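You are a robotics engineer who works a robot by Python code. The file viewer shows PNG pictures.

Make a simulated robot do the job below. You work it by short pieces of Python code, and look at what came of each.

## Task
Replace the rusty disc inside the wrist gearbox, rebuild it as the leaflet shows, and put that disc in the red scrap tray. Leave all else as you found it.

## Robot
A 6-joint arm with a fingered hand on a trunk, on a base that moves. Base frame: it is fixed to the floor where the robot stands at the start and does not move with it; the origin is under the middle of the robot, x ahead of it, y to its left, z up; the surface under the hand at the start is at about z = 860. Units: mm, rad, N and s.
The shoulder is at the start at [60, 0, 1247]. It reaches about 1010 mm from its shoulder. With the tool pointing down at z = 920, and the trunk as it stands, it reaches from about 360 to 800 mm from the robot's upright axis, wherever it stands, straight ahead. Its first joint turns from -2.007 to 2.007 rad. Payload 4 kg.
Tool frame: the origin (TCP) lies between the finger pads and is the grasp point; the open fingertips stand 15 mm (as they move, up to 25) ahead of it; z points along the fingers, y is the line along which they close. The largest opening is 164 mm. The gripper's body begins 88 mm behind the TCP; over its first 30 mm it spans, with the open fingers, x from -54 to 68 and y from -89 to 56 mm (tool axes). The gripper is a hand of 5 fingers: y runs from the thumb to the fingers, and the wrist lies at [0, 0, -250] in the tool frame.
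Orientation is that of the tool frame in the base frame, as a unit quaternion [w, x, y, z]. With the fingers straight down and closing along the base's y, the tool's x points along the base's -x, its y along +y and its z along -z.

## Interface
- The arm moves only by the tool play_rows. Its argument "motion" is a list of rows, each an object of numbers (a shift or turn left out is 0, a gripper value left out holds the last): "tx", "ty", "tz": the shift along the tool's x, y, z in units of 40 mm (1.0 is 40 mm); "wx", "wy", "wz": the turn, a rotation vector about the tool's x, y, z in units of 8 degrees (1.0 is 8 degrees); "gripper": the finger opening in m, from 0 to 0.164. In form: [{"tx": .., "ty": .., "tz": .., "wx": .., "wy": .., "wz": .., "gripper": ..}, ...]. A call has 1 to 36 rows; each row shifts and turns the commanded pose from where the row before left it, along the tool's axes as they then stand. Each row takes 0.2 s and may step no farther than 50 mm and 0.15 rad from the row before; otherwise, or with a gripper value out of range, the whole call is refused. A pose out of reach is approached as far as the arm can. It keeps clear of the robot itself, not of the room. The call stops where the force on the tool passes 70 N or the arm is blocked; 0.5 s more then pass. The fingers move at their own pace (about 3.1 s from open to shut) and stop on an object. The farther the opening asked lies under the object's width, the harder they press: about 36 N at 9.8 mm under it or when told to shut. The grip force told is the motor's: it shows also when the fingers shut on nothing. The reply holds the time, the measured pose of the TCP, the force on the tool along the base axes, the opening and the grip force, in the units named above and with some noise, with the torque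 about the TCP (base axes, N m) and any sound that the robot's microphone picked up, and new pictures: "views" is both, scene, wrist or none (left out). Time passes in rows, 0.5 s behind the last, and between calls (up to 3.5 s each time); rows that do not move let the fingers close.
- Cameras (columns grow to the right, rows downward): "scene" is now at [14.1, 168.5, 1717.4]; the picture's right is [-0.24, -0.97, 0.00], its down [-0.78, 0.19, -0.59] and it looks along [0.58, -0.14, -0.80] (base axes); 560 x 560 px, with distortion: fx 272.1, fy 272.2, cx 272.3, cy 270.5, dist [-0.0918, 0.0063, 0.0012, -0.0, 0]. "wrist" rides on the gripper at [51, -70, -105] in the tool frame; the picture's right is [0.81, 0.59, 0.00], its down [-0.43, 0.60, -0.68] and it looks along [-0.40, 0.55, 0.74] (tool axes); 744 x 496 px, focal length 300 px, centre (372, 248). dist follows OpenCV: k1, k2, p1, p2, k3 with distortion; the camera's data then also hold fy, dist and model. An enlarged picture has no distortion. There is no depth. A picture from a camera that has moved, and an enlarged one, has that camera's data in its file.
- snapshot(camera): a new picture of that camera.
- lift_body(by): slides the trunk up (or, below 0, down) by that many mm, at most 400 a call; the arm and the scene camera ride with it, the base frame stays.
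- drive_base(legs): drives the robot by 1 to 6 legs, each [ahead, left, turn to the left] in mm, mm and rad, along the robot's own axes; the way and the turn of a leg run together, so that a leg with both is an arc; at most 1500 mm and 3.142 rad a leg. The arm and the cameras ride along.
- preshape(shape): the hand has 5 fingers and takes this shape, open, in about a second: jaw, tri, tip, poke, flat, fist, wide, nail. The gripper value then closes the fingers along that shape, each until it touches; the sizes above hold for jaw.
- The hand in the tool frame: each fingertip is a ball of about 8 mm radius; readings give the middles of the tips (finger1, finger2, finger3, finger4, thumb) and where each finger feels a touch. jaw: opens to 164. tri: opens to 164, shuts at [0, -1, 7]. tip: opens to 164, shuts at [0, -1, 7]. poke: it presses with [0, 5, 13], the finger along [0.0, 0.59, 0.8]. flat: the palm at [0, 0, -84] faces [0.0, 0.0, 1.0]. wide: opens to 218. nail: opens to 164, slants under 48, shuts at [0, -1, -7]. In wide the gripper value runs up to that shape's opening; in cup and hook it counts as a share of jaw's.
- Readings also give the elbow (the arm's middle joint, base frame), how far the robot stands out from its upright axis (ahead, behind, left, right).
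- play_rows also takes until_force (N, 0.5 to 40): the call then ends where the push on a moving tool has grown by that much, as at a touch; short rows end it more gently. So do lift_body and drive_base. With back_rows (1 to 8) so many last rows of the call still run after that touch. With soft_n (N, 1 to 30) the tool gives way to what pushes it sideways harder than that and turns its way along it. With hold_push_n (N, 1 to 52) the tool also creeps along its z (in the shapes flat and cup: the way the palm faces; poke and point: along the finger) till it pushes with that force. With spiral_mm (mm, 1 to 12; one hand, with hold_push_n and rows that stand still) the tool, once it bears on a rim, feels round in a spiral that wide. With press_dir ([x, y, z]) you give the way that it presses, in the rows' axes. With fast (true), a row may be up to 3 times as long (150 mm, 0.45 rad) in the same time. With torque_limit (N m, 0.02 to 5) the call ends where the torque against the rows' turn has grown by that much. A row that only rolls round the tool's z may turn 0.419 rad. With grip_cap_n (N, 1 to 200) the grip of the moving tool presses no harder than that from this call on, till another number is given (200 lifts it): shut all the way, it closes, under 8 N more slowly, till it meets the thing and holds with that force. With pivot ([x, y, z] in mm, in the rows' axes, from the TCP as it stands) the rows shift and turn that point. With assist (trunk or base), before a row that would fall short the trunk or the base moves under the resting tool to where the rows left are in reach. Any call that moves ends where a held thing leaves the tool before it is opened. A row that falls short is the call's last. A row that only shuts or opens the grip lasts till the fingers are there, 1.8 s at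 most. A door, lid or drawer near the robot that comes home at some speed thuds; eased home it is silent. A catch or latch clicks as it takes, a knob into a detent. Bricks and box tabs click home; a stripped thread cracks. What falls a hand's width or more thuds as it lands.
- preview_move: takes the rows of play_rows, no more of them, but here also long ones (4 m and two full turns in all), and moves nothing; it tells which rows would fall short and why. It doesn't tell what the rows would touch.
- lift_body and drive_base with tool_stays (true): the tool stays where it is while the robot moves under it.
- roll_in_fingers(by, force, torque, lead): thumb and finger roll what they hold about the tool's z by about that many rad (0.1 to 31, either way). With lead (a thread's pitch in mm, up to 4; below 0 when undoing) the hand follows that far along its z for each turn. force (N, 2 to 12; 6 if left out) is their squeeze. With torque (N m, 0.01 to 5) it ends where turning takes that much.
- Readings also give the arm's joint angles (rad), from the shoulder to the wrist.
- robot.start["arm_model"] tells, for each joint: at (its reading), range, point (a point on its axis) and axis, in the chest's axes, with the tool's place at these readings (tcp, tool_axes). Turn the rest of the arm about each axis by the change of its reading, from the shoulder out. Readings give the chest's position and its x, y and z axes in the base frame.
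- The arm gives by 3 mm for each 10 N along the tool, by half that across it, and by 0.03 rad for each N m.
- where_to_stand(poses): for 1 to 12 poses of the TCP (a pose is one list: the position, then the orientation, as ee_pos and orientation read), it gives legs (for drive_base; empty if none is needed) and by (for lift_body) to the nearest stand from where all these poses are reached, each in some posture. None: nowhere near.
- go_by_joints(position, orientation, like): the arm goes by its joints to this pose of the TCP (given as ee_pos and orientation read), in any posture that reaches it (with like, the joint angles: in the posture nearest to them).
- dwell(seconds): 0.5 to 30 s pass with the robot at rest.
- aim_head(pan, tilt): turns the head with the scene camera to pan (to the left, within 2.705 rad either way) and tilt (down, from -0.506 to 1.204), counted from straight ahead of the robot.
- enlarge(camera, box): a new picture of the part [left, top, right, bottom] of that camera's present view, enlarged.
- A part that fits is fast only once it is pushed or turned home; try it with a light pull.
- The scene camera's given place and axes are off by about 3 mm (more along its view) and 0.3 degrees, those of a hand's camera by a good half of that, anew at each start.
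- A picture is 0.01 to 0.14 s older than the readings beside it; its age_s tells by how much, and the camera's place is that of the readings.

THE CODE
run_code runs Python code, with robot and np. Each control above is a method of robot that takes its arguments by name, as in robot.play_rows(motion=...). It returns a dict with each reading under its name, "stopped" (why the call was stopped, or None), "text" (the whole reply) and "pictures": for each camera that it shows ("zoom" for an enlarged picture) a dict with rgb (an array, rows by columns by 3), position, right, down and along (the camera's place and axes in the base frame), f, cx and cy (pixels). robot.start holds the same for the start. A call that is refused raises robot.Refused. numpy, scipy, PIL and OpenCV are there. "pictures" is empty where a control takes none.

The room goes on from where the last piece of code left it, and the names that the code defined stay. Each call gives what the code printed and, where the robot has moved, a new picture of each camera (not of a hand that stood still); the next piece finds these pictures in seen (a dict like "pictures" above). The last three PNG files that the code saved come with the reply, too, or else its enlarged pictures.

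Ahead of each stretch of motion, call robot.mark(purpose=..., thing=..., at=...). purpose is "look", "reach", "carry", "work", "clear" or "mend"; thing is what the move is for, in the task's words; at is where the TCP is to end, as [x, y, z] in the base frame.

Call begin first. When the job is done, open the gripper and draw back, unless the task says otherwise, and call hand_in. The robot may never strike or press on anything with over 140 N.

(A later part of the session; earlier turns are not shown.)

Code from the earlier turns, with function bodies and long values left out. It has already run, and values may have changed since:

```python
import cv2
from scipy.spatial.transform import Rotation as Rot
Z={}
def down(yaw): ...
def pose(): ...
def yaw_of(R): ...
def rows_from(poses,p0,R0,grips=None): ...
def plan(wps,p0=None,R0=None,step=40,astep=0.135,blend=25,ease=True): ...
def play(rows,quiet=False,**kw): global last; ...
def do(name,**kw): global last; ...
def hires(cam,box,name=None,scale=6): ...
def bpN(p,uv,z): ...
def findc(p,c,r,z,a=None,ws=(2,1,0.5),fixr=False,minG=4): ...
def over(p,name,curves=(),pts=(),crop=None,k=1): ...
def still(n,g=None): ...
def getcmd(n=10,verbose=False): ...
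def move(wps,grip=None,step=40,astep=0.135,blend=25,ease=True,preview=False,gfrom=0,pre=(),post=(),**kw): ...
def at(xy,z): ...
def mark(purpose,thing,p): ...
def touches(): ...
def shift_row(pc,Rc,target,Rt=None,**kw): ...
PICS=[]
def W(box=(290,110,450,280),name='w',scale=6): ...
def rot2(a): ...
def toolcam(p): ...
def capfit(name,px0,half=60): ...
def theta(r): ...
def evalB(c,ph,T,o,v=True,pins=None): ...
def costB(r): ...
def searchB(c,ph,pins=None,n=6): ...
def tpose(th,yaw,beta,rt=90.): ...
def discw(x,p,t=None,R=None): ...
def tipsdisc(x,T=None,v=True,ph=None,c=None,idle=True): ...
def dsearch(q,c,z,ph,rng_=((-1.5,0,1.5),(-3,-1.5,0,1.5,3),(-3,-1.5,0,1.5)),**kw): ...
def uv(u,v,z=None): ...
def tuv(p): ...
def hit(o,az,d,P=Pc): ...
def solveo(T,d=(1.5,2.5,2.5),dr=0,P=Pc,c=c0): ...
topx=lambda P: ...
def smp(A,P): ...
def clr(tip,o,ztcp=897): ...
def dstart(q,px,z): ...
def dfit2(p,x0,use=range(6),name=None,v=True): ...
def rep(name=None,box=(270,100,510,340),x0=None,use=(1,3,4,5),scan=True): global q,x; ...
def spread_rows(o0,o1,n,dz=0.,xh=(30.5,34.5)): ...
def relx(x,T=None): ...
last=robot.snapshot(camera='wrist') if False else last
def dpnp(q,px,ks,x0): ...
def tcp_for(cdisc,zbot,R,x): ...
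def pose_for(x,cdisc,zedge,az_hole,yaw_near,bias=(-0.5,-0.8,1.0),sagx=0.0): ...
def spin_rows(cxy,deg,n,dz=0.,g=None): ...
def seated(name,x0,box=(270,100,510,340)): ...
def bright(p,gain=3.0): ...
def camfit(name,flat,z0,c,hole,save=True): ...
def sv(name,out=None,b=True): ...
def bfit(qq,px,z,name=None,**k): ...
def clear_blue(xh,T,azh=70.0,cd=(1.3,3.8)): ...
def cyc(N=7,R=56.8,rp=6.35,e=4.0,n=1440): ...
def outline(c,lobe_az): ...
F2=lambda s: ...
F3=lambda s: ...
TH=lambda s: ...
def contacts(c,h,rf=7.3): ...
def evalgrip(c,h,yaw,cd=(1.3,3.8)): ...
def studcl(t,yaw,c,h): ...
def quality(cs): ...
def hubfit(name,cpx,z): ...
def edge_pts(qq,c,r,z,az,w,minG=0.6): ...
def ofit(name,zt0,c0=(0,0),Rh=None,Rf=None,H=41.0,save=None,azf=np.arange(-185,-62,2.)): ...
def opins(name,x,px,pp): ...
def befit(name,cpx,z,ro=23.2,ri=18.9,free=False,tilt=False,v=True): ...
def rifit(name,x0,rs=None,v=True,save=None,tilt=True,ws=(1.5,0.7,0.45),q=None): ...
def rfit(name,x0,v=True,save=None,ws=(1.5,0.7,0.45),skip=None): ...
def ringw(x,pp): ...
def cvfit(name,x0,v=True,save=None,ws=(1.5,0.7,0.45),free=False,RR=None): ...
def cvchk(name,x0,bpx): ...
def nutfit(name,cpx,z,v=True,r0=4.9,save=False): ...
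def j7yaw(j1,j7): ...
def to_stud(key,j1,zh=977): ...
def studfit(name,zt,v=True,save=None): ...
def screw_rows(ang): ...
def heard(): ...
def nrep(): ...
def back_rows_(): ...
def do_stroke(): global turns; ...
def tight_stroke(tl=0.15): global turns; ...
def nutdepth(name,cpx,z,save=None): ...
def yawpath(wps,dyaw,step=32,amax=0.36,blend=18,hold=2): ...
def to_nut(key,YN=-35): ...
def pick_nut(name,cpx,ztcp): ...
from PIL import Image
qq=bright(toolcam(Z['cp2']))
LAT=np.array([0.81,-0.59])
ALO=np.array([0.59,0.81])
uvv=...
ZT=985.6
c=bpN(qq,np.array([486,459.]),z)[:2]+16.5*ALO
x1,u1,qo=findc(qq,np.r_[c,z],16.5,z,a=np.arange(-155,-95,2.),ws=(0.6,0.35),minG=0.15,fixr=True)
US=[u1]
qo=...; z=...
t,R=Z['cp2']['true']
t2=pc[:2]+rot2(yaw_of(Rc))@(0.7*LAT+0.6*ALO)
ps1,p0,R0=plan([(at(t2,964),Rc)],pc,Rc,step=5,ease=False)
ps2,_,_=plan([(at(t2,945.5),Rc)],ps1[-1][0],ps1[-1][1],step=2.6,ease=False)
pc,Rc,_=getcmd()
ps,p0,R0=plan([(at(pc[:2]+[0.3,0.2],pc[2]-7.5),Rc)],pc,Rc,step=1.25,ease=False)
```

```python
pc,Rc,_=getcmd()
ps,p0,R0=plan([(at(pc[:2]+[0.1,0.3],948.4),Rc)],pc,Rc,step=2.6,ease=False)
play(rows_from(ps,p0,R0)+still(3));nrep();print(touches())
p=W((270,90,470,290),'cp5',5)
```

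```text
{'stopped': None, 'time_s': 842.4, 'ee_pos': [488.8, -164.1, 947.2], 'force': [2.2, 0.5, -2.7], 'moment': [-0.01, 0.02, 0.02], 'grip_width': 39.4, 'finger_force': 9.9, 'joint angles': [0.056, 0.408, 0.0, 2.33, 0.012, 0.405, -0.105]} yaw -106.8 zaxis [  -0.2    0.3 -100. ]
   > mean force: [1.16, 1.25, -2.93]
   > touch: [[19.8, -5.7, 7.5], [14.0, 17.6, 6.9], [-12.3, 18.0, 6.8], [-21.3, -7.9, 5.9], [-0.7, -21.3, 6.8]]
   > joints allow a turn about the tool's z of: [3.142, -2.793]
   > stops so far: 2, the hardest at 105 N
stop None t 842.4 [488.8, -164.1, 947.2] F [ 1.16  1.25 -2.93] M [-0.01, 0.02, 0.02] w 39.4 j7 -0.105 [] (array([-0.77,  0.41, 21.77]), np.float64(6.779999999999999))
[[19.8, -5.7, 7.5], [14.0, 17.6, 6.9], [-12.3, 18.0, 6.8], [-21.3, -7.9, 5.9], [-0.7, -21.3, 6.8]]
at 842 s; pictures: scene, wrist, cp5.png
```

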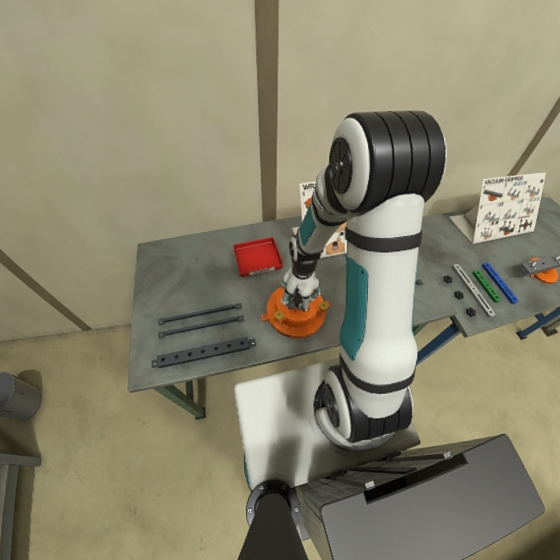

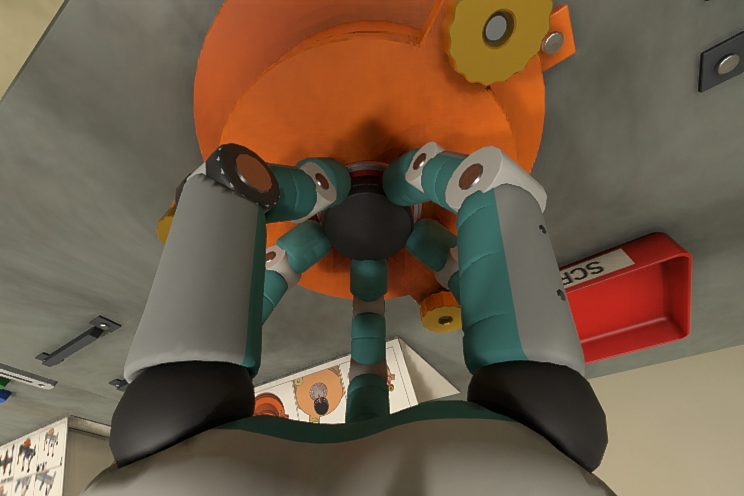

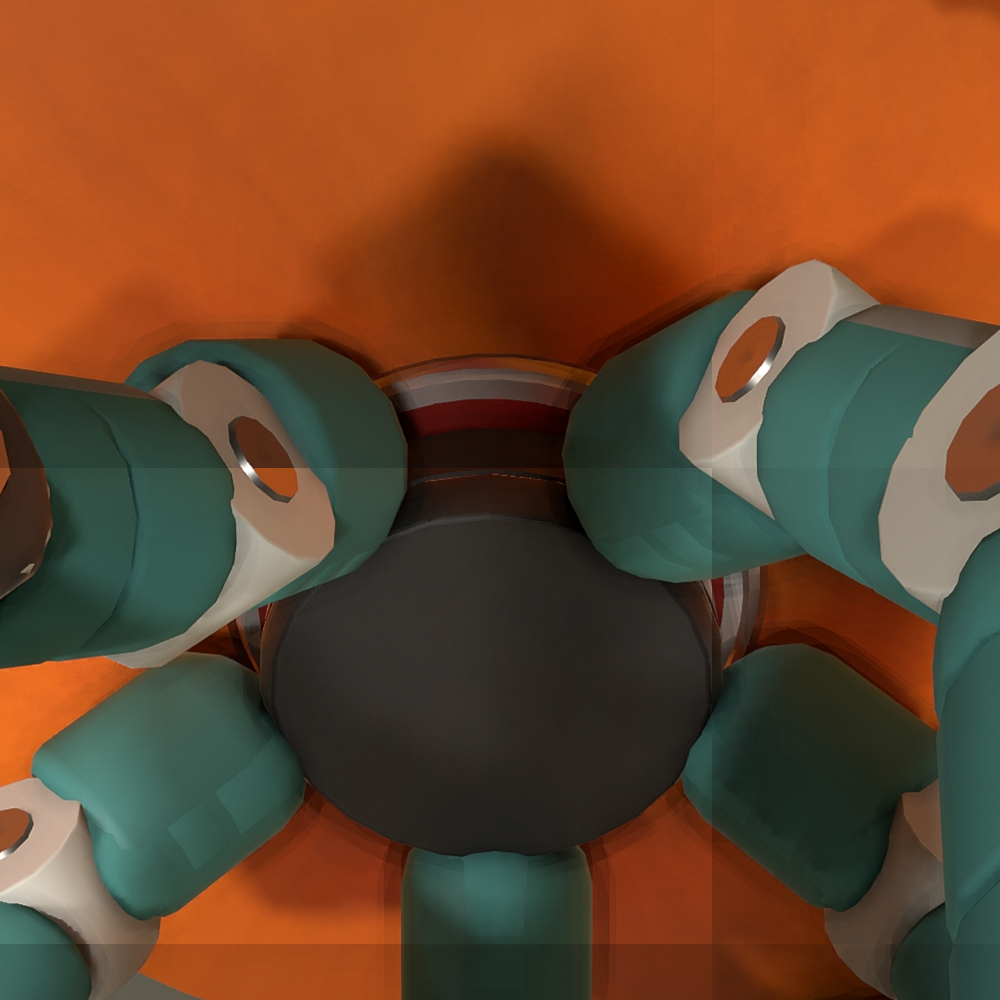

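```python
pc,Rc,_=getcmd()
mark('clear','black cap',at(pc,1060))
ps,p0,R0=plan([(at(pc,1060),Rc)],pc,Rc,step=30)
play([{'gripper':0.058}]+rows_from(ps,p0,R0)+still(1));print(last['text'])
p=W((250,0,490,240),'fin0',4)
print(robot.start['arm_model'])
```

```text
{'stopped': None, 'time_s': 845.2, 'ee_pos': [487.5, -164.5, 1059.0], 'force': [1.0, -0.2, 0.3], 'moment': [-0.02, 0.04, -0.01], 'grip_width': 59.2, 'finger_force': 0.0, 'joint angles': [0.054, 0.117, 0.0, 2.32, 0.005, 0.707, -0.098]} yaw -106.8 zaxis [  -0.2    0.3 -100. ]
   > joints allow a turn about the tool's z of: [2.967, -2.793]
   > stops so far: 2, the hardest at 105 N
time_s: 845.2
ee_pos: [487.5, -164.5, 1059.0]
orientation: [-0.002, 0.803, 0.596, 0.0]
force: [1.0, -0.2, 0.3]
moment: [-0.02, 0.04, -0.01]
grip_width: 59.2
finger_force: 0.0
shape: jaw
fingertips: [[36.0, -12.7, 7.1], [21.9, 30.5, 6.9], [-20.9, 30.2, 6.5], [-35.1, -10.9, 6.4], [-0.1, -35.9, 5.4]]
joint angles: [0.054, 0.117, 0.0, 2.32, 0.005, 0.707, -0.098]
elbow: [216.3, -58.2, 1591.0]
joints allow a turn about the tool's z of: [2.967, -2.793]
trunk travel left (down, up): [-775.0, 215.0]
robot x, y, heading: [87.1, -4.8, -0.332]
stands out: [500.0, 329.0, 319.0, 314.0]
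chest position: [88.7, -6.3, 1245.7]
chest axes: [[0.9456, -0.3254, -0.0009], [0.3254, 0.9456, -0.0008], [0.0011, 0.0005, 1.0]]
head pan, tilt: [-0.241, 0.934]
stops so far: 2, the hardest at 105 N
{'at': [0.29653, 0.42499, 0.0, 1.73049, 0.0, 0.98559, -1.8675], 'range': [[-1.95477, 1.95477], [-0.31416, 2.70526], [0.0, 0.0], [0.03491, 2.56563], [-2.86234, 2.86234], [-1.41372, 1.41372], [-3.00197, 3.00197]], 'point': [[58.3, -0.3, -99.6], [58.2, -0.4, 0.4], [99.7, -13.1, 96.9], [230.7, -53.3, 306.0], [354.5, -91.1, 267.2], [574.0, -158.0, 115.8], [574.1, -158.0, 45.8]], 'axis': [[0.0015, 0.0003, -1.0], [0.2922, 0.9564, 0.0007], [0.0, 0.0, 0.0], [0.2922, 0.9564, 0.0007], [0.7983, -0.2435, -0.5508], [0.2923, 0.9563, 0.0007], [0.0019, 0.0002, -1.0]], 'slides': [False, False, False, False, False, False, False], 'tcp': [574.5, -158.0, -134.2], 'tool_axes': [[-1.0, -0.0001, -0.0019], [-0.0001, 1.0, 0.0002], [0.0019, 0.0002, -1.0]]}
at 845 s; pictures: scene, wrist, fin0.png
```

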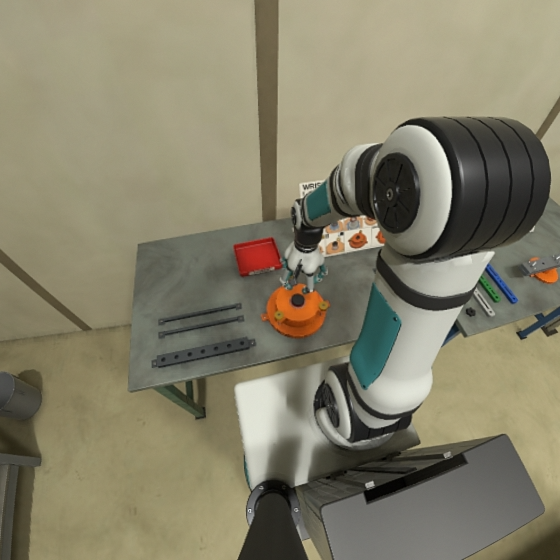

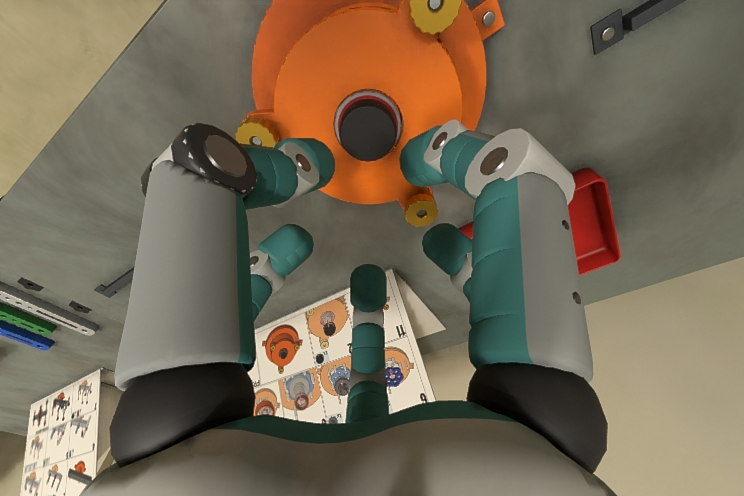

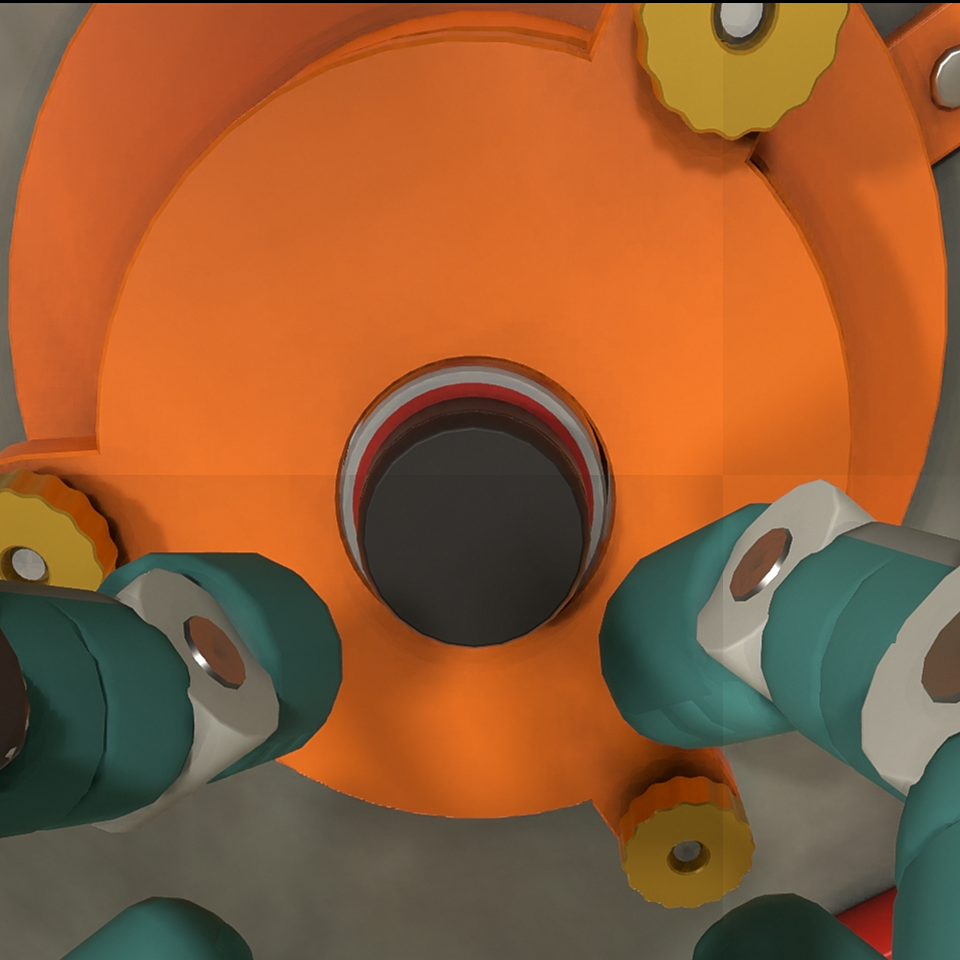

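```python
print([(p_['name'],p_['t']) for p_ in PICS])
def quat(R):
    q_=Rot.from_matrix(R).as_quat();return [float(q_[3]),float(q_[0]),float(q_[1]),float(q_[2])]
for vv in (-118,-160):
    P=uv(254,vv,17.);print(P,robot.where_to_stand(poses=[[float(x_) for x_ in P]+quat(down(-109))])['text'])
```

```text
[('c1', 246.0), ('c2', 247.3), ('c3', 252.5), ('c4', 256.3), ('r0', 260.3), ('r1', 263.7), ('r2', 266.3), ('r3', 272.7), ('o0', 275.4), ('o1', 278.5), ('o2', 279.8), ('b1', 286.9), ('o3', 290.7), ('o4', 292.0), ('o5', 293.0), ('o6', 298.5), ('o7', 300.5), ('db0', 305.4), ('db1', 307.2), ('db2', 310.1), ('db3', 313.5), ('db4', 315.1), ('db5', 321.3), ('db6', 322.9), ('db7', 324.8), ('db8', 327.6), ('db9', 328.9), ('db10', 334.4), ('db11', 335.9), ('db12', 337.6), ('b1', 340.5), ('b2', 342.2), ('b3', 345.9), ('k1', 352.1), ('k1z', 352.1), ('k2', 354.7), ('k3', 356.8), ('k4', 358.3), ('k5', 361.0), ('k6', 362.9), ('k7', 364.8), ('k8', 365.9), ('r1', 370.7), ('r2', 373.4), ('r3', 375.8), ('r4', 377.4), ('r5', 379.1), ('r5a', 379.1), ('r5b', 379.1), ('r5c', 379.1), ('r6', 382.2), ('r7', 383.9), ('r8', 385.2), ('r9', 387.8), ('r10', 389.4), ('r11', 392.3), ('r11z', 392.3), ('np125', 396.2), ('np105', 397.9), ('np88', 398.8), ('np74', 399.9), ('np62', 401.0), ('np50', 402.3), ('h1', 407.5), ('h2', 410.5), ('h3', 413.4), ('h4', 415.9), ('h5', 417.7), ('a1', 421.2), ('a2', 422.7), ('a3', 428.2), ('a4', 437.2), ('e1', 443.6), ('e2', 443.6), ('e3', 443.6), ('e4', 445.6), ('e5', 447.9), ('e6', 449.6), ('e7', 451.1), ('e8', 454.2), ('e9', 456.1), ('e10', 458.7), ('e11', 458.7), ('e12', 462.9), ('f1', 462.9), ('f3', 462.9), ('sp1', 462.9), ('g1', 467.0), ('g2', 469.1), ('g3', 471.2), ('g4', 472.9), ('g5', 474.4), ('g6', 476.3), ('g7', 479.5), ('g8', 484.4), ('g9', 484.4), ('g10',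 487.1), ('g11', 489.1), ('g12', 489.1), ('g13', 492.1), ('g14', 498.3), ('g15', 500.4), ('g16', 502.3), ('g17', 504.8), ('g18', 506.6), ('g19', 508.6), ('g20', 512.6), ('g21', 512.6), ('g23', 515.6), ('g24', 517.1), ('g25', 518.6), ('g26', 520.7), ('k9', 526.3), ('k10', 527.6), ('k11', 529.5), ('k12', 533.4), ('k12w', 533.4), ('k13', 535.6), ('k13w', 535.6), ('k14', 536.5), ('k14w', 536.5), ('k15w', 538.3), ('k15', 538.3), ('k16', 539.0), ('k17', 541.3), ('k18', 542.8), ('k19', 543.7), ('b4', 548.1), ('b5', 549.8), ('b6', 553.4), ('b7', 554.6), ('b8', 559.7), ('b9', 562.7), ('b10', 566.3), ('o8', 571.9), ('o9', 576.0), ('o10', 581.3), ('o11', 583.9), ('o12', 584.6), ('o13', 587.0), ('be1', 589.5), ('be2', 591.5), ('be3', 594.2), ('be4', 595.5), ('be5', 599.0), ('be6', 601.7), ('be7', 604.3), ('ri1', 608.1), ('ri2', 612.5), ('ri3', 618.0), ('ri4', 620.7), ('ri5', 621.8), ('ri6', 624.5), ('cv1', 629.0), ('cv2', 631.0), ('cv3', 633.0), ('cv4', 640.0), ('cv5', 640.0), ('cv6', 640.0), ('cv7', 641.4), ('cv8', 641.4), ('cv9', 641.4), ('cv10', 642.3), ('cv11', 644.8), ('cv12', 648.0), ('cv13', 649.0), ('nc1', 653.1), ('nc2', 656.1), ('nc3', 660.0), ('nc4', 660.0), ('nc5', 661.9), ('nc6', 663.5), ('nc7', 667.3), ('nc8', 684.9), ('nc9', 703.6), ('na1', 709.5), ('na2', 717.1), ('na3', 719.4), ('na4', 723.6), ('nA1', 733.5), ('nA2', 742.6), ('nA3', 754.6), ('nA4', 765.9), ('nB0', 771.5), ('nB1', 774.1), ('nB2', 779.6), ('nB3', 780.8), ('nB4', 782.6), ('nB5', 786.6), ('nB6', 804.7), ('nB7', 823.0), ('cp0', 828.7), ('cp1', 831.6), ('cp2', 835.7), ('cp3', 839.0), ('cp4', 840.9), ('cp5', 842.4), ('fin0', 845.2)]
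[461.59 113.99  17.  ] legs: []
by: -500.0
[421.88 127.67  17.  ] legs: [[-75.0, 0.0, 0.0]]
by: -500.0
at 845 s; pictures: scene, wrist
```

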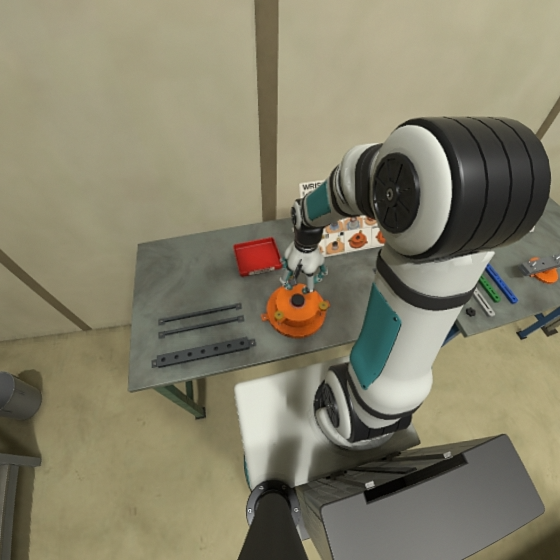

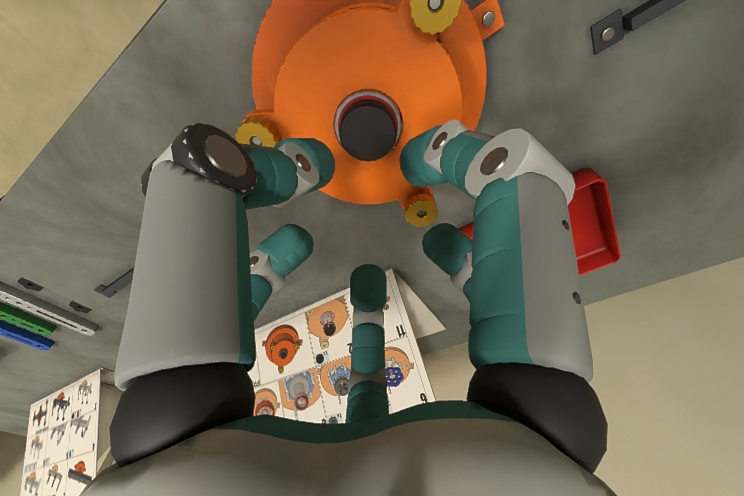

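```python
def sheet(names,out,h=420):
    ims=[]
    for n in names:
        p_=[p for p in PICS if p['name']==n][-1];im=bright(p_)['rgb'];im=cv2.resize(np.ascontiguousarray(im),(int(im.shape[1]*h/im.shape[0]),h),interpolation=cv2.INTER_AREA)
        cv2.putText(im,'%s %.1f z%.1f'%(n,p_['t'],p_['tcp'][0][2]),(5,20),cv2.FONT_HERSHEY_SIMPLEX,0.6,(255,255,0),2);ims.append(im)
    rows=[ims[i:i+3] for i in range(0,len(ims),3)];Wd=max(sum(i.shape[1] for i in r) for r in rows)
    o=np.zeros((h*len(rows),Wd,3),np.uint8)
    for j,r in enumerate(rows):
        x0=0
        for im in r: o[j*h:(j+1)*h,x0:x0+im.shape[1]]=im;x0+=im.shape[1]
    Image.fromarray(o).save(out+'.png')
sheet(['b4','b5','b6','b7','b8','b9'],'s1')
sheet(['e5','e6','e7','e8','e9','e12'],'s2')
sheet(['g6','g7','g8','g10','g11','g13'],'s3')
```

```text
at 845 s; pictures: s1.png, s2.png, s3.png
```

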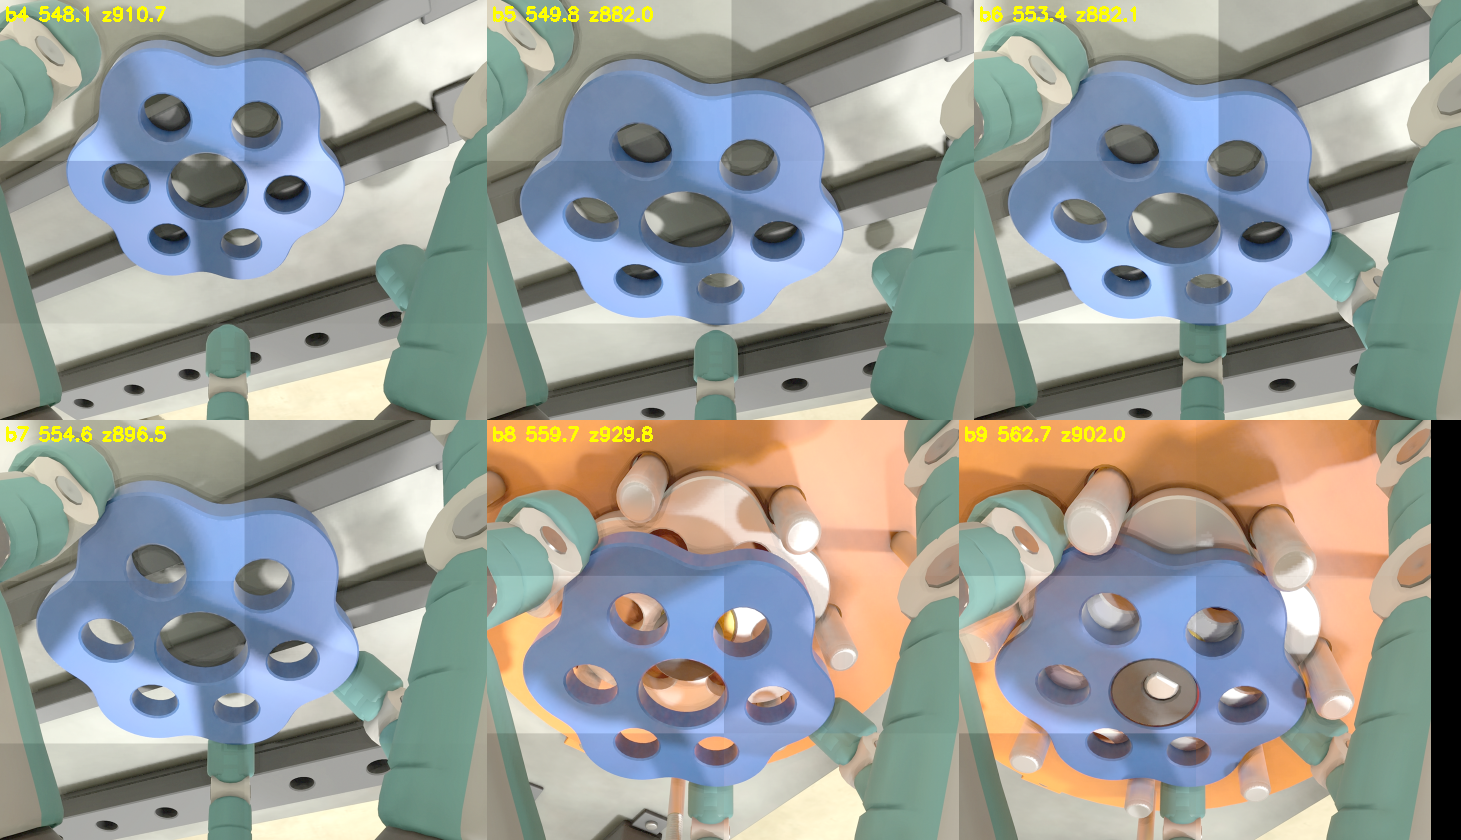

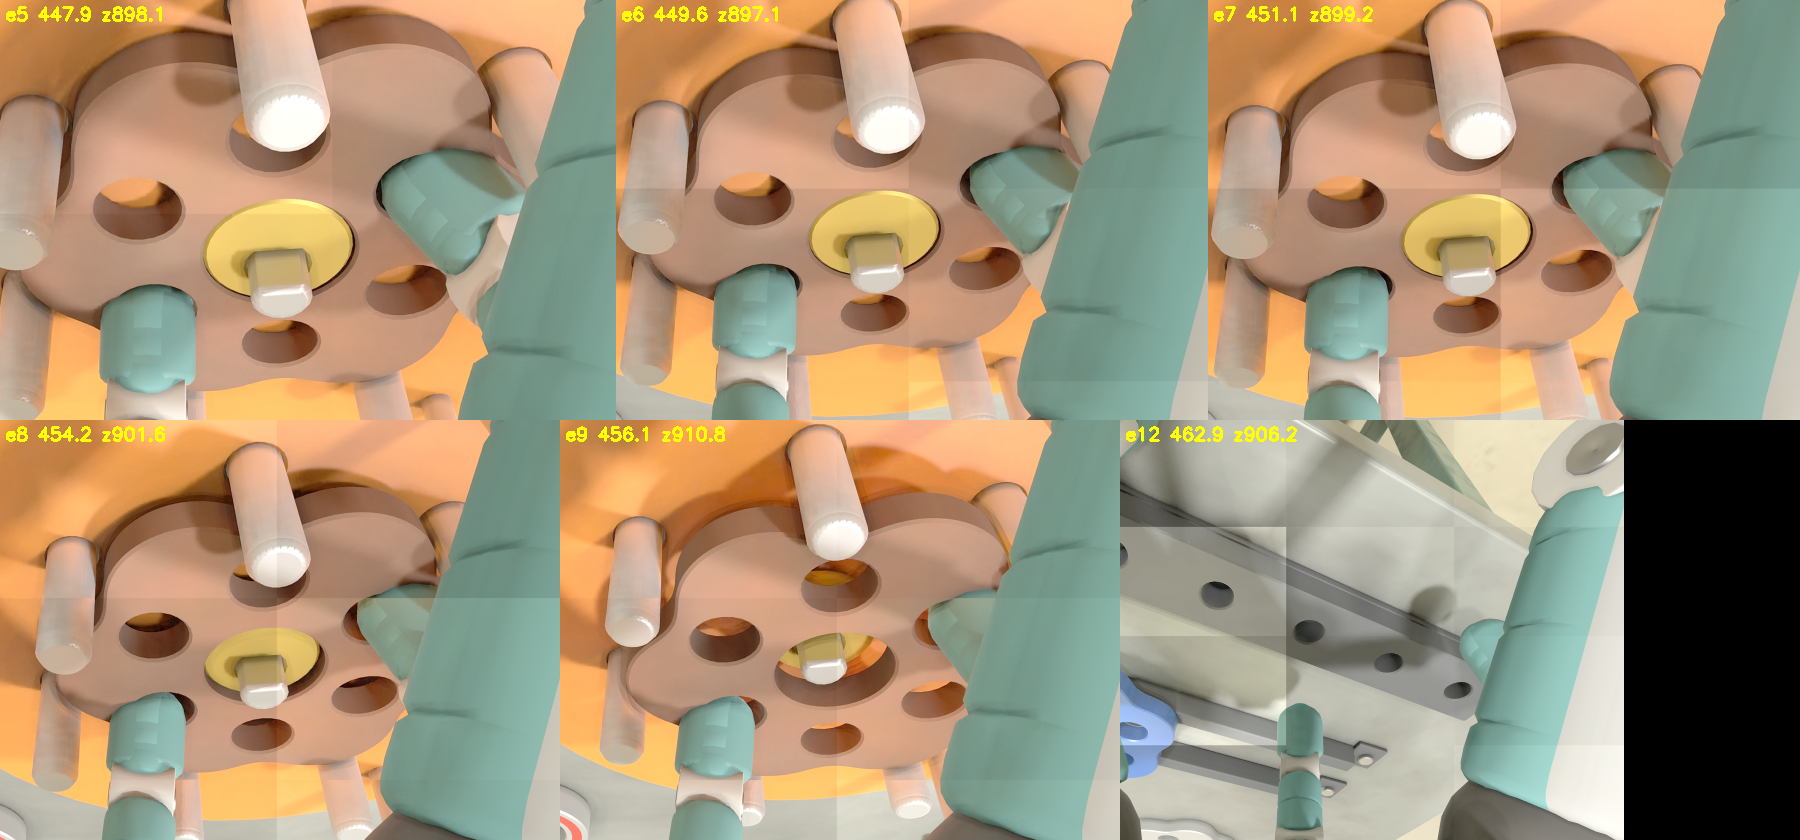

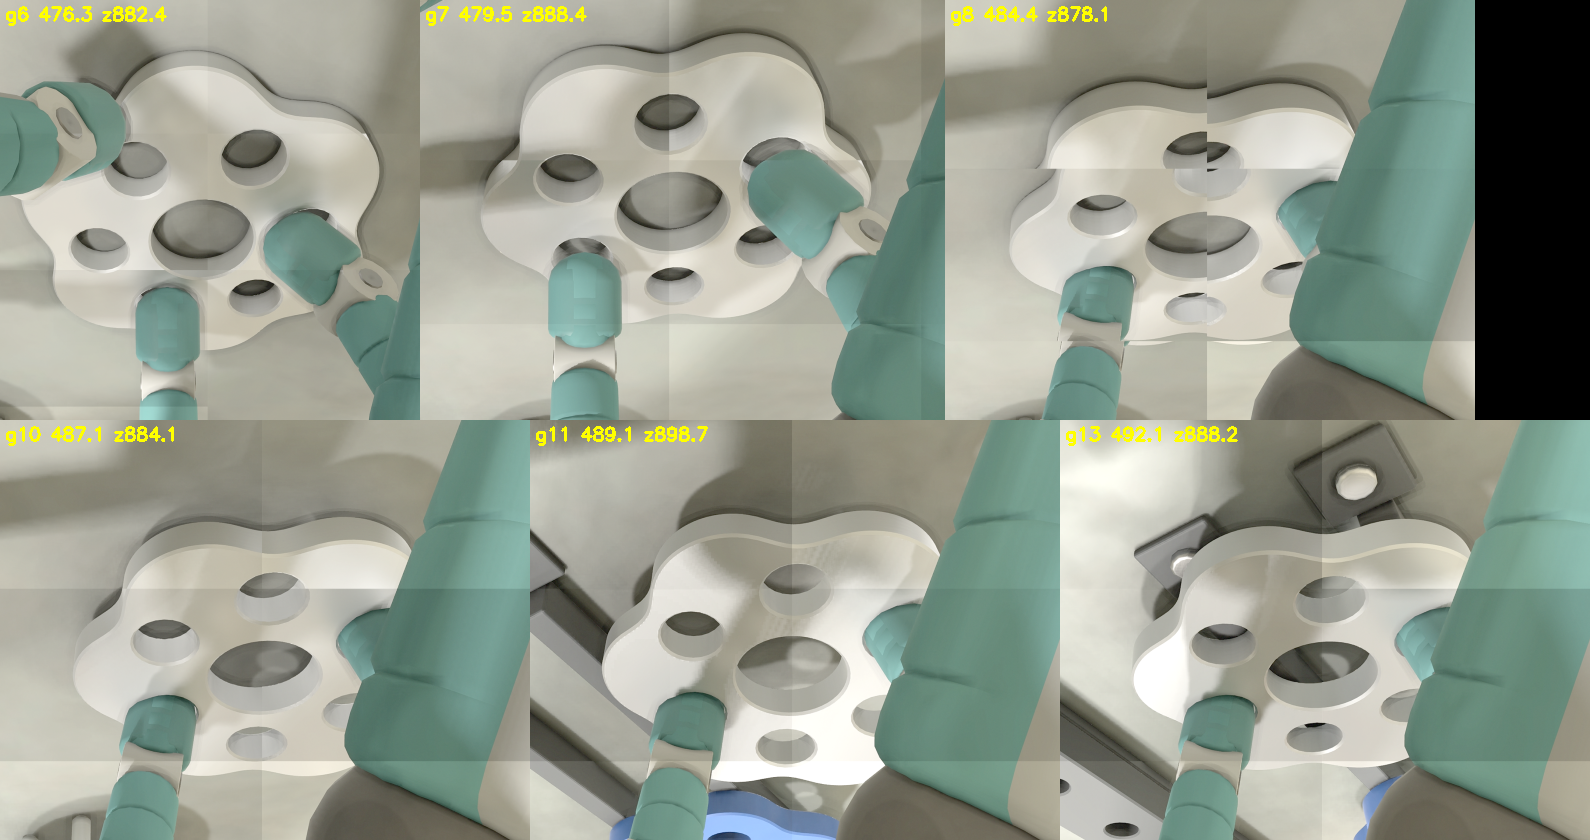

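```python
robot.mark(purpose='mend',thing='rusty disc on the floor',at=[float(v_) for v_ in uv(254,-118,17.)])
do('drive_base',legs=[[-300,0,0]]);print(last['text'])
```

```text
{'stopped': None, 'time_s': 847.6, 'ee_pos': [210.0, -69.5, 1058.7], 'force': [-0.1, 0.4, 0.3], 'moment': [0.05, 0.0, 0.0], 'grip_width': 59.2, 'finger_force': 0.1, 'joint angles': [0.054, 0.117, 0.0, 2.321, 0.007, 0.707, -0.098]} yaw -107.0 zaxis [  -0.2    0.6 -100. ]
   > stops so far: 2, the hardest at 105 N
time_s: 847.6
ee_pos: [210.0, -69.5, 1058.7]
orientation: [-0.003, 0.804, 0.595, 0.001]
force: [-0.1, 0.4, 0.3]
moment: [0.05, 0.0, 0.0]
grip_width: 59.2
finger_force: 0.1
shape: jaw
fingertips: [[36.0, -12.7, 7.1], [21.9, 30.5, 6.9], [-20.9, 30.2, 6.5], [-35.1, -10.9, 6.4], [-0.1, -35.9, 5.4]]
joint angles: [0.054, 0.117, 0.0, 2.321, 0.007, 0.707, -0.098]
elbow: [-59.4, 38.5, 1592.9]
trunk travel left (down, up): [-775.0, 215.0]
robot x, y, heading: [-185.3, 86.0, -0.338]
stands out: [500.0, 312.0, 319.0, 313.0]
chest position: [-188.0, 89.4, 1247.7]
chest axes: [[0.9441, -0.3296, -0.0006], [0.3296, 0.9441, -0.0008], [0.0008, 0.0006, 1.0]]
head pan, tilt: [-0.241, 0.934]
stops so far: 2, the hardest at 105 N
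at 848 s; pictures: scene, wrist
```

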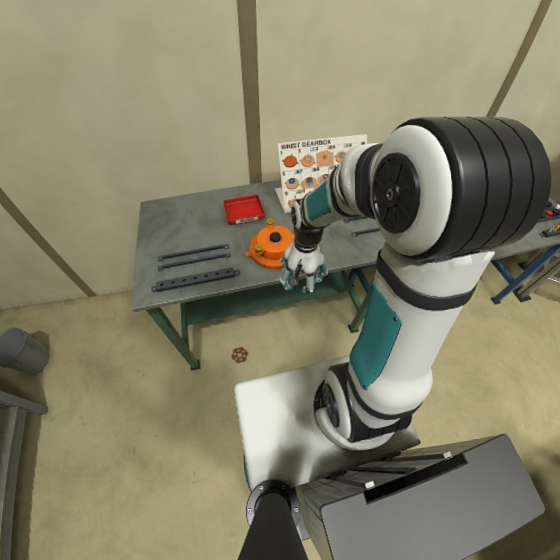

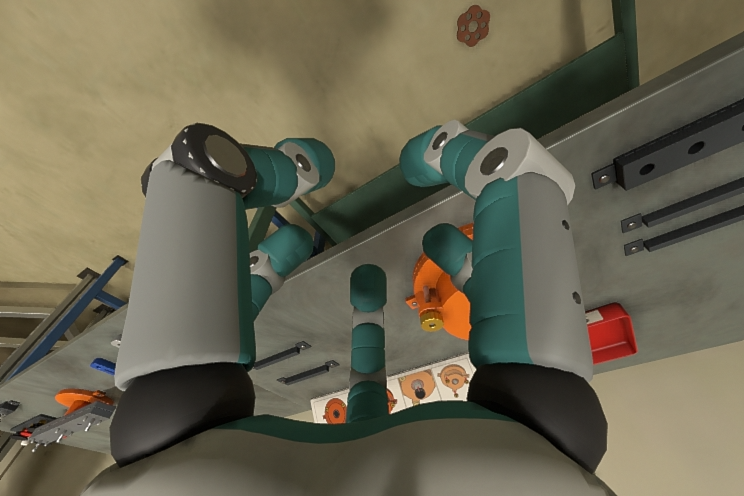

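```python
ps_=hires('scene',(215,330,265,380),'fl_s',12)
pw=W((445,0,505,55),'fl_w',10)
p2=hires('scene',(120,230,380,400),'fl_s2',4)
print({k:v for k,v in seen['scene'].items() if k!='rgb'})
```

```text
{'position': array([-122.5,  244.5, 1717.4]), 'right': array([-0.54, -0.84,  0.  ]), 'down': array([-0.67,  0.44, -0.59]), 'along': array([ 0.5 , -0.32, -0.8 ]), 'f': 272.1, 'cx': 272.3, 'cy': 270.5, 'fy': 272.2, 'dist': array([-0.09,  0.01,  0.  , -0.  ,  0.  ]), 'model': 'radial', 'age_s': 0.086}
at 848 s; pictures: fl_s.png, fl_w.png, fl_s2.png
```

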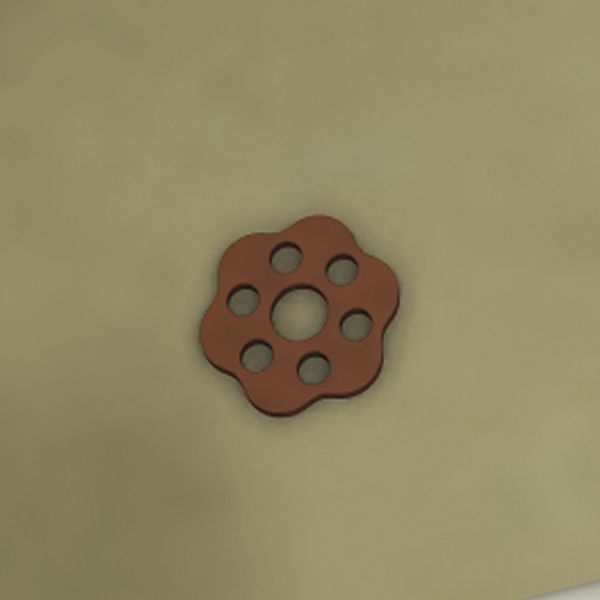

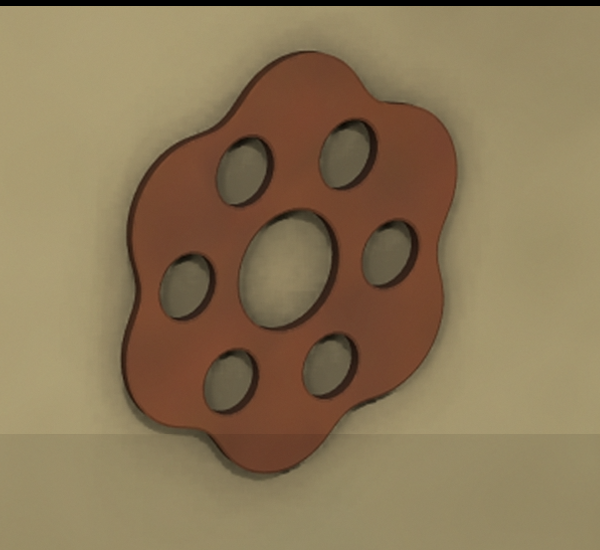

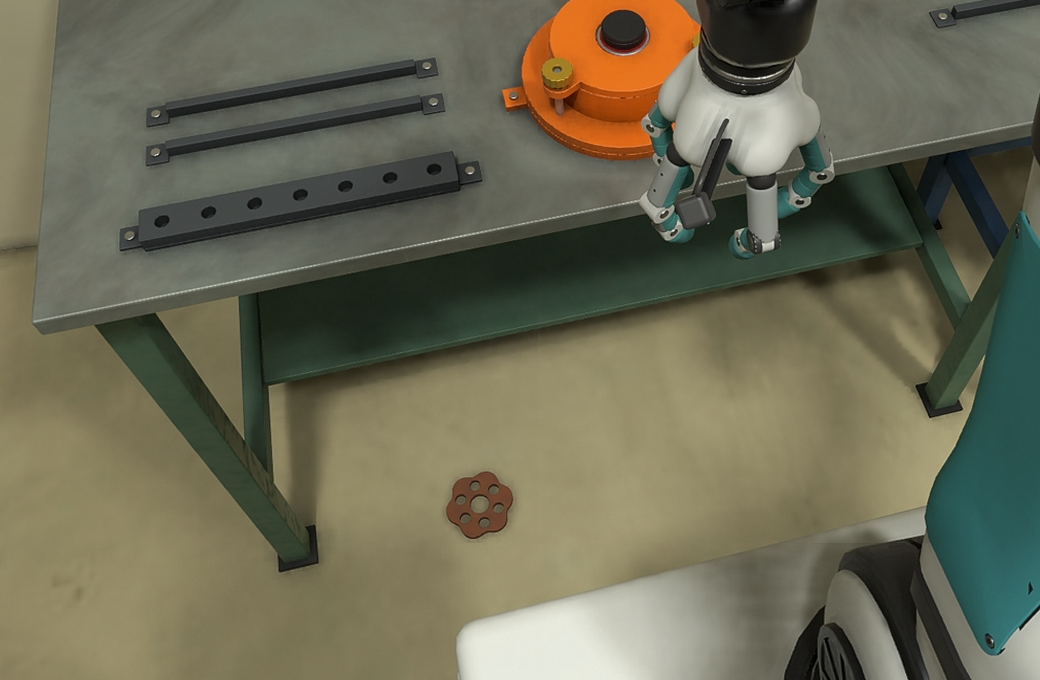

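```python
def holes(p,px,z):
    Hh=bpN(p,np.array(px,float),z)[:,:2];c=Hh.mean(0);d=Hh-c
    return c,np.degrees(np.angle(np.exp(6j*np.arctan2(d[:,1],d[:,0])).sum()))/6,np.hypot(*d.T).mean()
a1=holes(ps_,[(286,258),(342,269),(356,324),(313,368),(256,356),(243,299)],9.4)
a2=holes(pw,[(244,171),(348,153),(390,253),(330,366),(230,381),(187,286)],9.4)
print(a1,tuv(a1[0]));print(a2,tuv(a2[0]))
for nm,px,z in (('foot L',(297,550),0),('foot R',(940,398),0),('edge L',(33,322),860),('edge R',(1030,122),860),('cap',(623,25),943.5),('shelf150',(267,383),150),('shelf250',(267,383),250),('shelfR150',(920,243),150),('shelfR250',(920,243),250),('plat1050',(460,630),1050),('plat300',(460,630),300)):
    P=bpN(p2,np.array(px,float),z);print(nm,P,tuv(P[:2]))
print('robot',tuv(np.array([-185.3,86.0])),'tcp',tuv(pose()[0][:2]))
```

```text
(array([486.04,  95.45]), np.float64(-15.375695929756995), np.float64(31.048596910336073)) [244.44 -88.85]
(array([485.62,  97.11]), np.float64(-15.327613987490146), np.float64(31.11233747767746)) [245.88 -89.78]
foot L [579.89 367.6    0.  ] [532.32 -88.78]
foot R [ 223.55 -646.82    0.  ] [-542.85  -95.18]
edge L [540.13 422.01 860.  ] [ 570.81 -144.11]
edge R [ 221.96 -484.24  860.  ] [-389.66 -149.65]
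cap [ 491.08 -169.14  943.5 ] [-4.07  2.12]
shelf150 [782.77 293.28 150.  ] [528.15 127.24]
shelf250 [725.01 290.17 250.  ] [506.39  73.65]
shelfR150 [ 421.11 -736.96  150.  ] [-563.7   120.97]
shelfR250 [ 386.43 -674.34  250.  ] [-515.8    67.78]
plat1050 [  56.58  231.5  1050.  ] [ 233.15 -539.2 ]
plat300 [257.82 216.9  300.  ] [ 284.9  -344.18]
robot [  16.78 -720.48] tcp [  -1.44 -296.08]
at 848 s; pictures: none, as the robot has not moved
```

```python
DF=np.array([485.8,96.3]);YF=-75.35;EY=rot2(YF)@[0,1.]
poses=[at(DF-43*EY,60),at(DF-43*EY,12),at(DF-90*EY,12),at(DF-90*EY,80),uv(170,-320,120)]
print(poses)
for k in range(len(poses)):
    print(robot.where_to_stand(poses=[[float(x_) for x_ in poses[k]]+quat(down(YF))])['text'].replace('\n',' '))
print(robot.where_to_stand(poses=[[float(x_) for x_ in P]+quat(down(YF)) for P in poses])['text'])
def planar(r,z,dz):
    L1,L2=354.9,406.2;dx=r-58.2;dzz=z+250-(1247+dz);D=np.hypot(dx,dzz)
    if D>L1+L2: return None
    e=np.arctan2(dzz,dx)+np.arccos((L1**2+D**2-L2**2)/(2*L1*D));E=np.array([58.2+L1*np.cos(e),1247+dz+L1*np.sin(e)])
    f=np.arctan2(z+250-E[1],r-E[0]);return 'D %.0f elbow r %.0f z %.0f upper %.0f fore %.0f'%(D,E[0],E[1],np.degrees(e),np.degrees(f))
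for dz in (-500,-550,-600,-650):
    print(dz,planar(630,12,dz),'|',planar(430,120,dz),'|',planar(430,500,dz))
```

```text
[array([444.2 ,  85.42,  60.  ]), array([444.2 ,  85.42,  12.  ]), array([398.73,  73.54,  12.  ]), array([398.73,  73.54,  80.  ]), array([243.25, 100.38, 120.  ])]
legs: [[75.0, 0.0, 0.0]] by: -600.0
legs: [[75.0, 0.0, 0.0]] by: -700.0
legs: [] by: -700.0
legs: [] by: -700.0
legs: [] by: -400.0
legs: [[75.0, -75.0, 0.0]]
by: -700.0
-500 D 750 elbow r 366 z 571 upper -30 fore -50 | D 529 elbow r 412 z 776 upper 5 fore -87 | D 372 elbow r 189 z 1077 upper 68 fore -54
-550 D 718 elbow r 398 z 596 upper -17 fore -55 | D 495 elbow r 404 z 775 upper 13 fore -86 | D 376 elbow r 146 z 1041 upper 76 fore -46
-600 D 689 elbow r 410 z 604 upper -7 fore -57 | D 464 elbow r 390 z 774 upper 21 fore -84 | D 386 elbow r 109 z 998 upper 82 fore -38
-650 D 663 elbow r 413 z 605 upper 1 fore -58 | D 436 elbow r 367 z 771 upper 29 fore -81 | D 402 elbow r 77 z 951 upper 87 fore -30
at 848 s; pictures: scene, wrist
```

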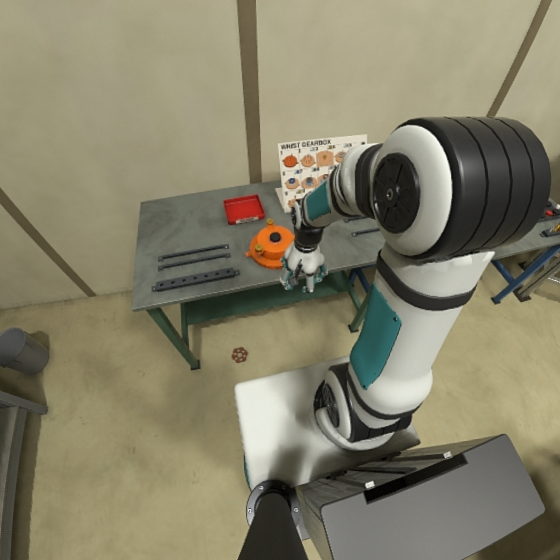

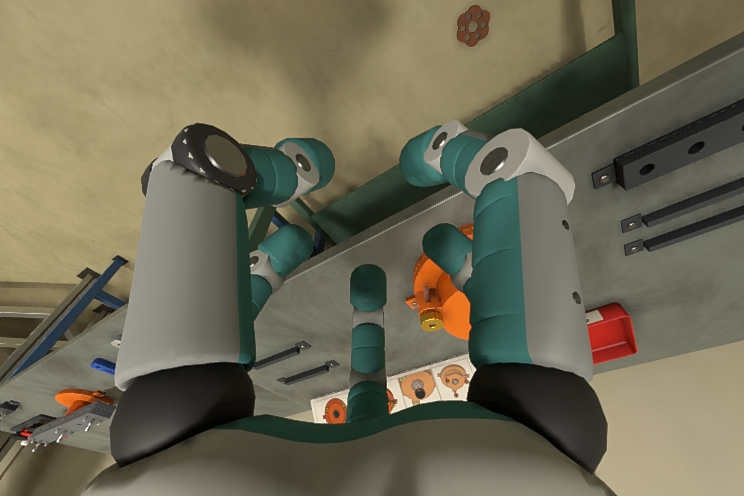

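```python
pc,Rc,_=getcmd(verbose=True)
for P in poses[:3]:
    print(robot.preview_move(motion=[shift_row(pc,Rc,P,down(YF))])['text'][:700]);print('--')
# same poses relative to the trunk, as if the trunk were lower
for dz in (550,600,650,700):
    rows=rows_from([(P+[0,0,dz],down(YF)) for P in poses],pc,Rc)
    print(dz,robot.preview_move(motion=rows)['text'][:500]);print('--')
```

```text
cmd [ 210.95  -70.15 1059.24] yaw -106.94 z [  -0.21    0.66 -100.  ] rms 0.25 10
would fall short: row 1 (row 1: the arm is stretched; short by 370.0 mm and 0.209 rad; the last pose is in reach with the trunk moved by -550.0 mm; with assist the robot looks for a place from which the rows are in reach)
fingertips at the last pose, as now bent (base frame): [[425.0, 115.0, 53.0], [469.0, 112.0, 53.0], [480.0, 70.0, 54.0], [444.0, 46.0, 53.0], [411.0, 74.0, 54.0]]
--
would fall short: row 1 (row 1: the arm is stretched; short by 414.0 mm and 0.209 rad; the last pose is in reach with the trunk moved by -600.0 mm; with assist the robot looks for a place from which the rows are in reach)
fingertips at the last pose, as now bent (base frame): [[425.0, 115.0, 5.0], [469.0, 112.0, 5.0], [480.0, 70.0, 6.0], [444.0, 46.0, 5.0], [411.0, 74.0, 6.0]]
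--
would fall short: row 1 (row 1: the arm is stretched; short by 390.0 mm and 0.192 rad; the last pose is in reach with the trunk moved by -550.0 mm; with assist the robot looks for a place from which the rows are in reach)
fingertips at the last pose, as now bent (base frame): [[380.0, 103.0, 5.0], [424.0, 100.0, 5.0], [435.0, 58.0, 6.0], [398.0, 35.0, 5.0], [365.0, 62.0, 6.0]]
--
550 every row is in reach
fingertips at the last pose, as now bent (base frame): [[223.0, 131.0, 663.0], [268.0, 128.0, 663.0], [278.0, 87.0, 664.0], [242.0, 63.0, 663.0], [209.0, 90.0, 664.0]]
--
600 every row is in reach
fingertips at the last pose, as now bent (base frame): [[223.0, 131.0, 713.0], [267.0, 128.0, 713.0], [278.0, 87.0, 714.0], [242.0, 63.0, 713.0], [209.0, 90.0, 714.0]]
--
650 every row is in reach
fingertips at the last pose, as now bent (base frame): [[223.0, 131.0, 763.0], [267.0, 128.0, 763.0], [278.0, 87.0, 764.0], [242.0, 63.0, 763.0], [209.0, 91.0, 764.0]]
--
700 every row is in reach
fingertips at the last pose, as now bent (base frame): [[223.0, 132.0, 813.0], [267.0, 129.0, 813.0], [278.0, 87.0, 814.0], [242.0, 63.0, 813.0], [209.0, 91.0, 814.0]]
--
at 848 s; pictures: scene, wrist
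```

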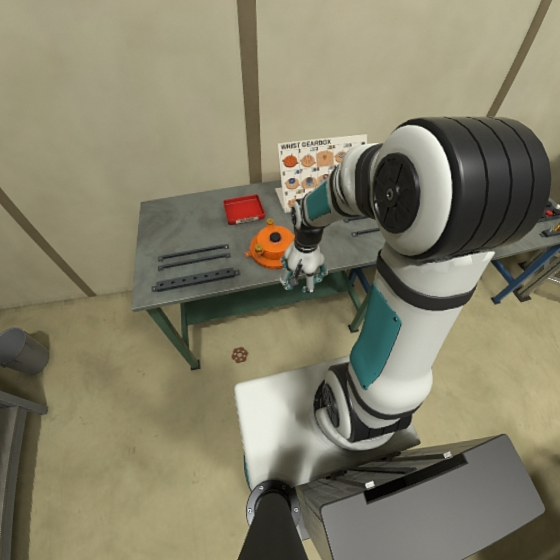

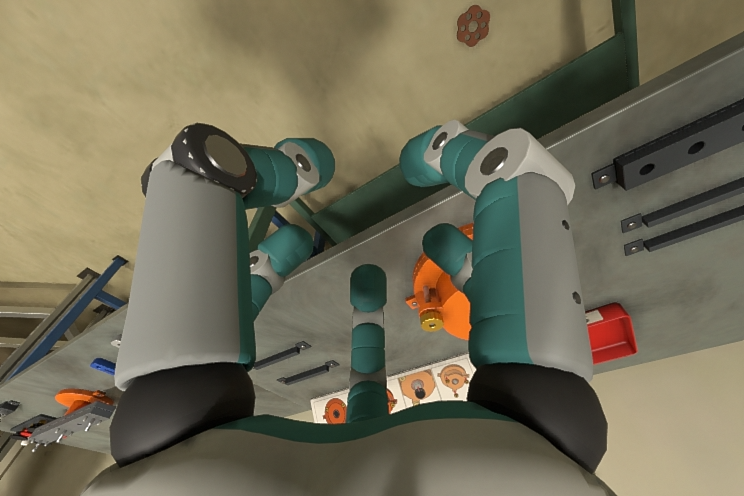

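```python
do('lift_body',by=-400)
if last['stopped'] is None: do('lift_body',by=-220)
print(last['text'])
ps_=hires('scene',(170,230,290,350),'fl_s3',6)
```

```text
{'stopped': None, 'time_s': 852.9, 'ee_pos': [210.8, -71.3, 660.9], 'force': [-0.3, -0.7, 0.7], 'moment': [0.0, -0.03, -0.01], 'grip_width': 59.2, 'finger_force': 0.1, 'joint angles': [0.054, 0.115, 0.0, 2.32, 0.007, 0.71, -0.099]} yaw -107.0 zaxis [  -0.2    0.6 -100. ]
   > stops so far: 2, the hardest at 105 N
{'stopped': None, 'time_s': 856.1, 'ee_pos': [209.2, -70.8, 440.0], 'force': [-1.5, -0.5, -0.6], 'moment': [0.01, 0.03, -0.02], 'grip_width': 59.2, 'finger_force': 0.0, 'joint angles': [0.054, 0.115, 0.0, 2.32, 0.007, 0.709, -0.098]} yaw -107.0 zaxis [  -0.2    0.6 -100. ]
   > stops so far: 2, the hardest at 105 N
time_s: 856.1
ee_pos: [209.2, -70.8, 440.0]
orientation: [-0.003, 0.804, 0.595, 0.001]
force: [-1.5, -0.5, -0.6]
moment: [0.01, 0.03, -0.02]
grip_width: 59.2
finger_force: 0.0
shape: jaw
fingertips: [[36.0, -12.7, 7.1], [21.9, 30.5, 6.9], [-20.9, 30.2, 6.5], [-35.1, -10.9, 6.4], [-0.1, -35.9, 5.4]]
joint angles: [0.054, 0.115, 0.0, 2.32, 0.007, 0.709, -0.098]
elbow: [-59.1, 38.2, 970.9]
trunk travel left (down, up): [-155.0, 835.0]
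robot x, y, heading: [-185.4, 86.0, -0.338]
stands out: [500.0, 312.0, 319.0, 313.0]
chest position: [-188.9, 88.8, 626.4]
chest axes: [[0.9441, -0.3297, -0.0008], [0.3297, 0.9441, -0.0008], [0.001, 0.0005, 1.0]]
head pan, tilt: [-0.241, 0.934]
stops so far: 2, the hardest at 105 N
at 856 s; pictures: scene, wrist, fl_s3.png
```

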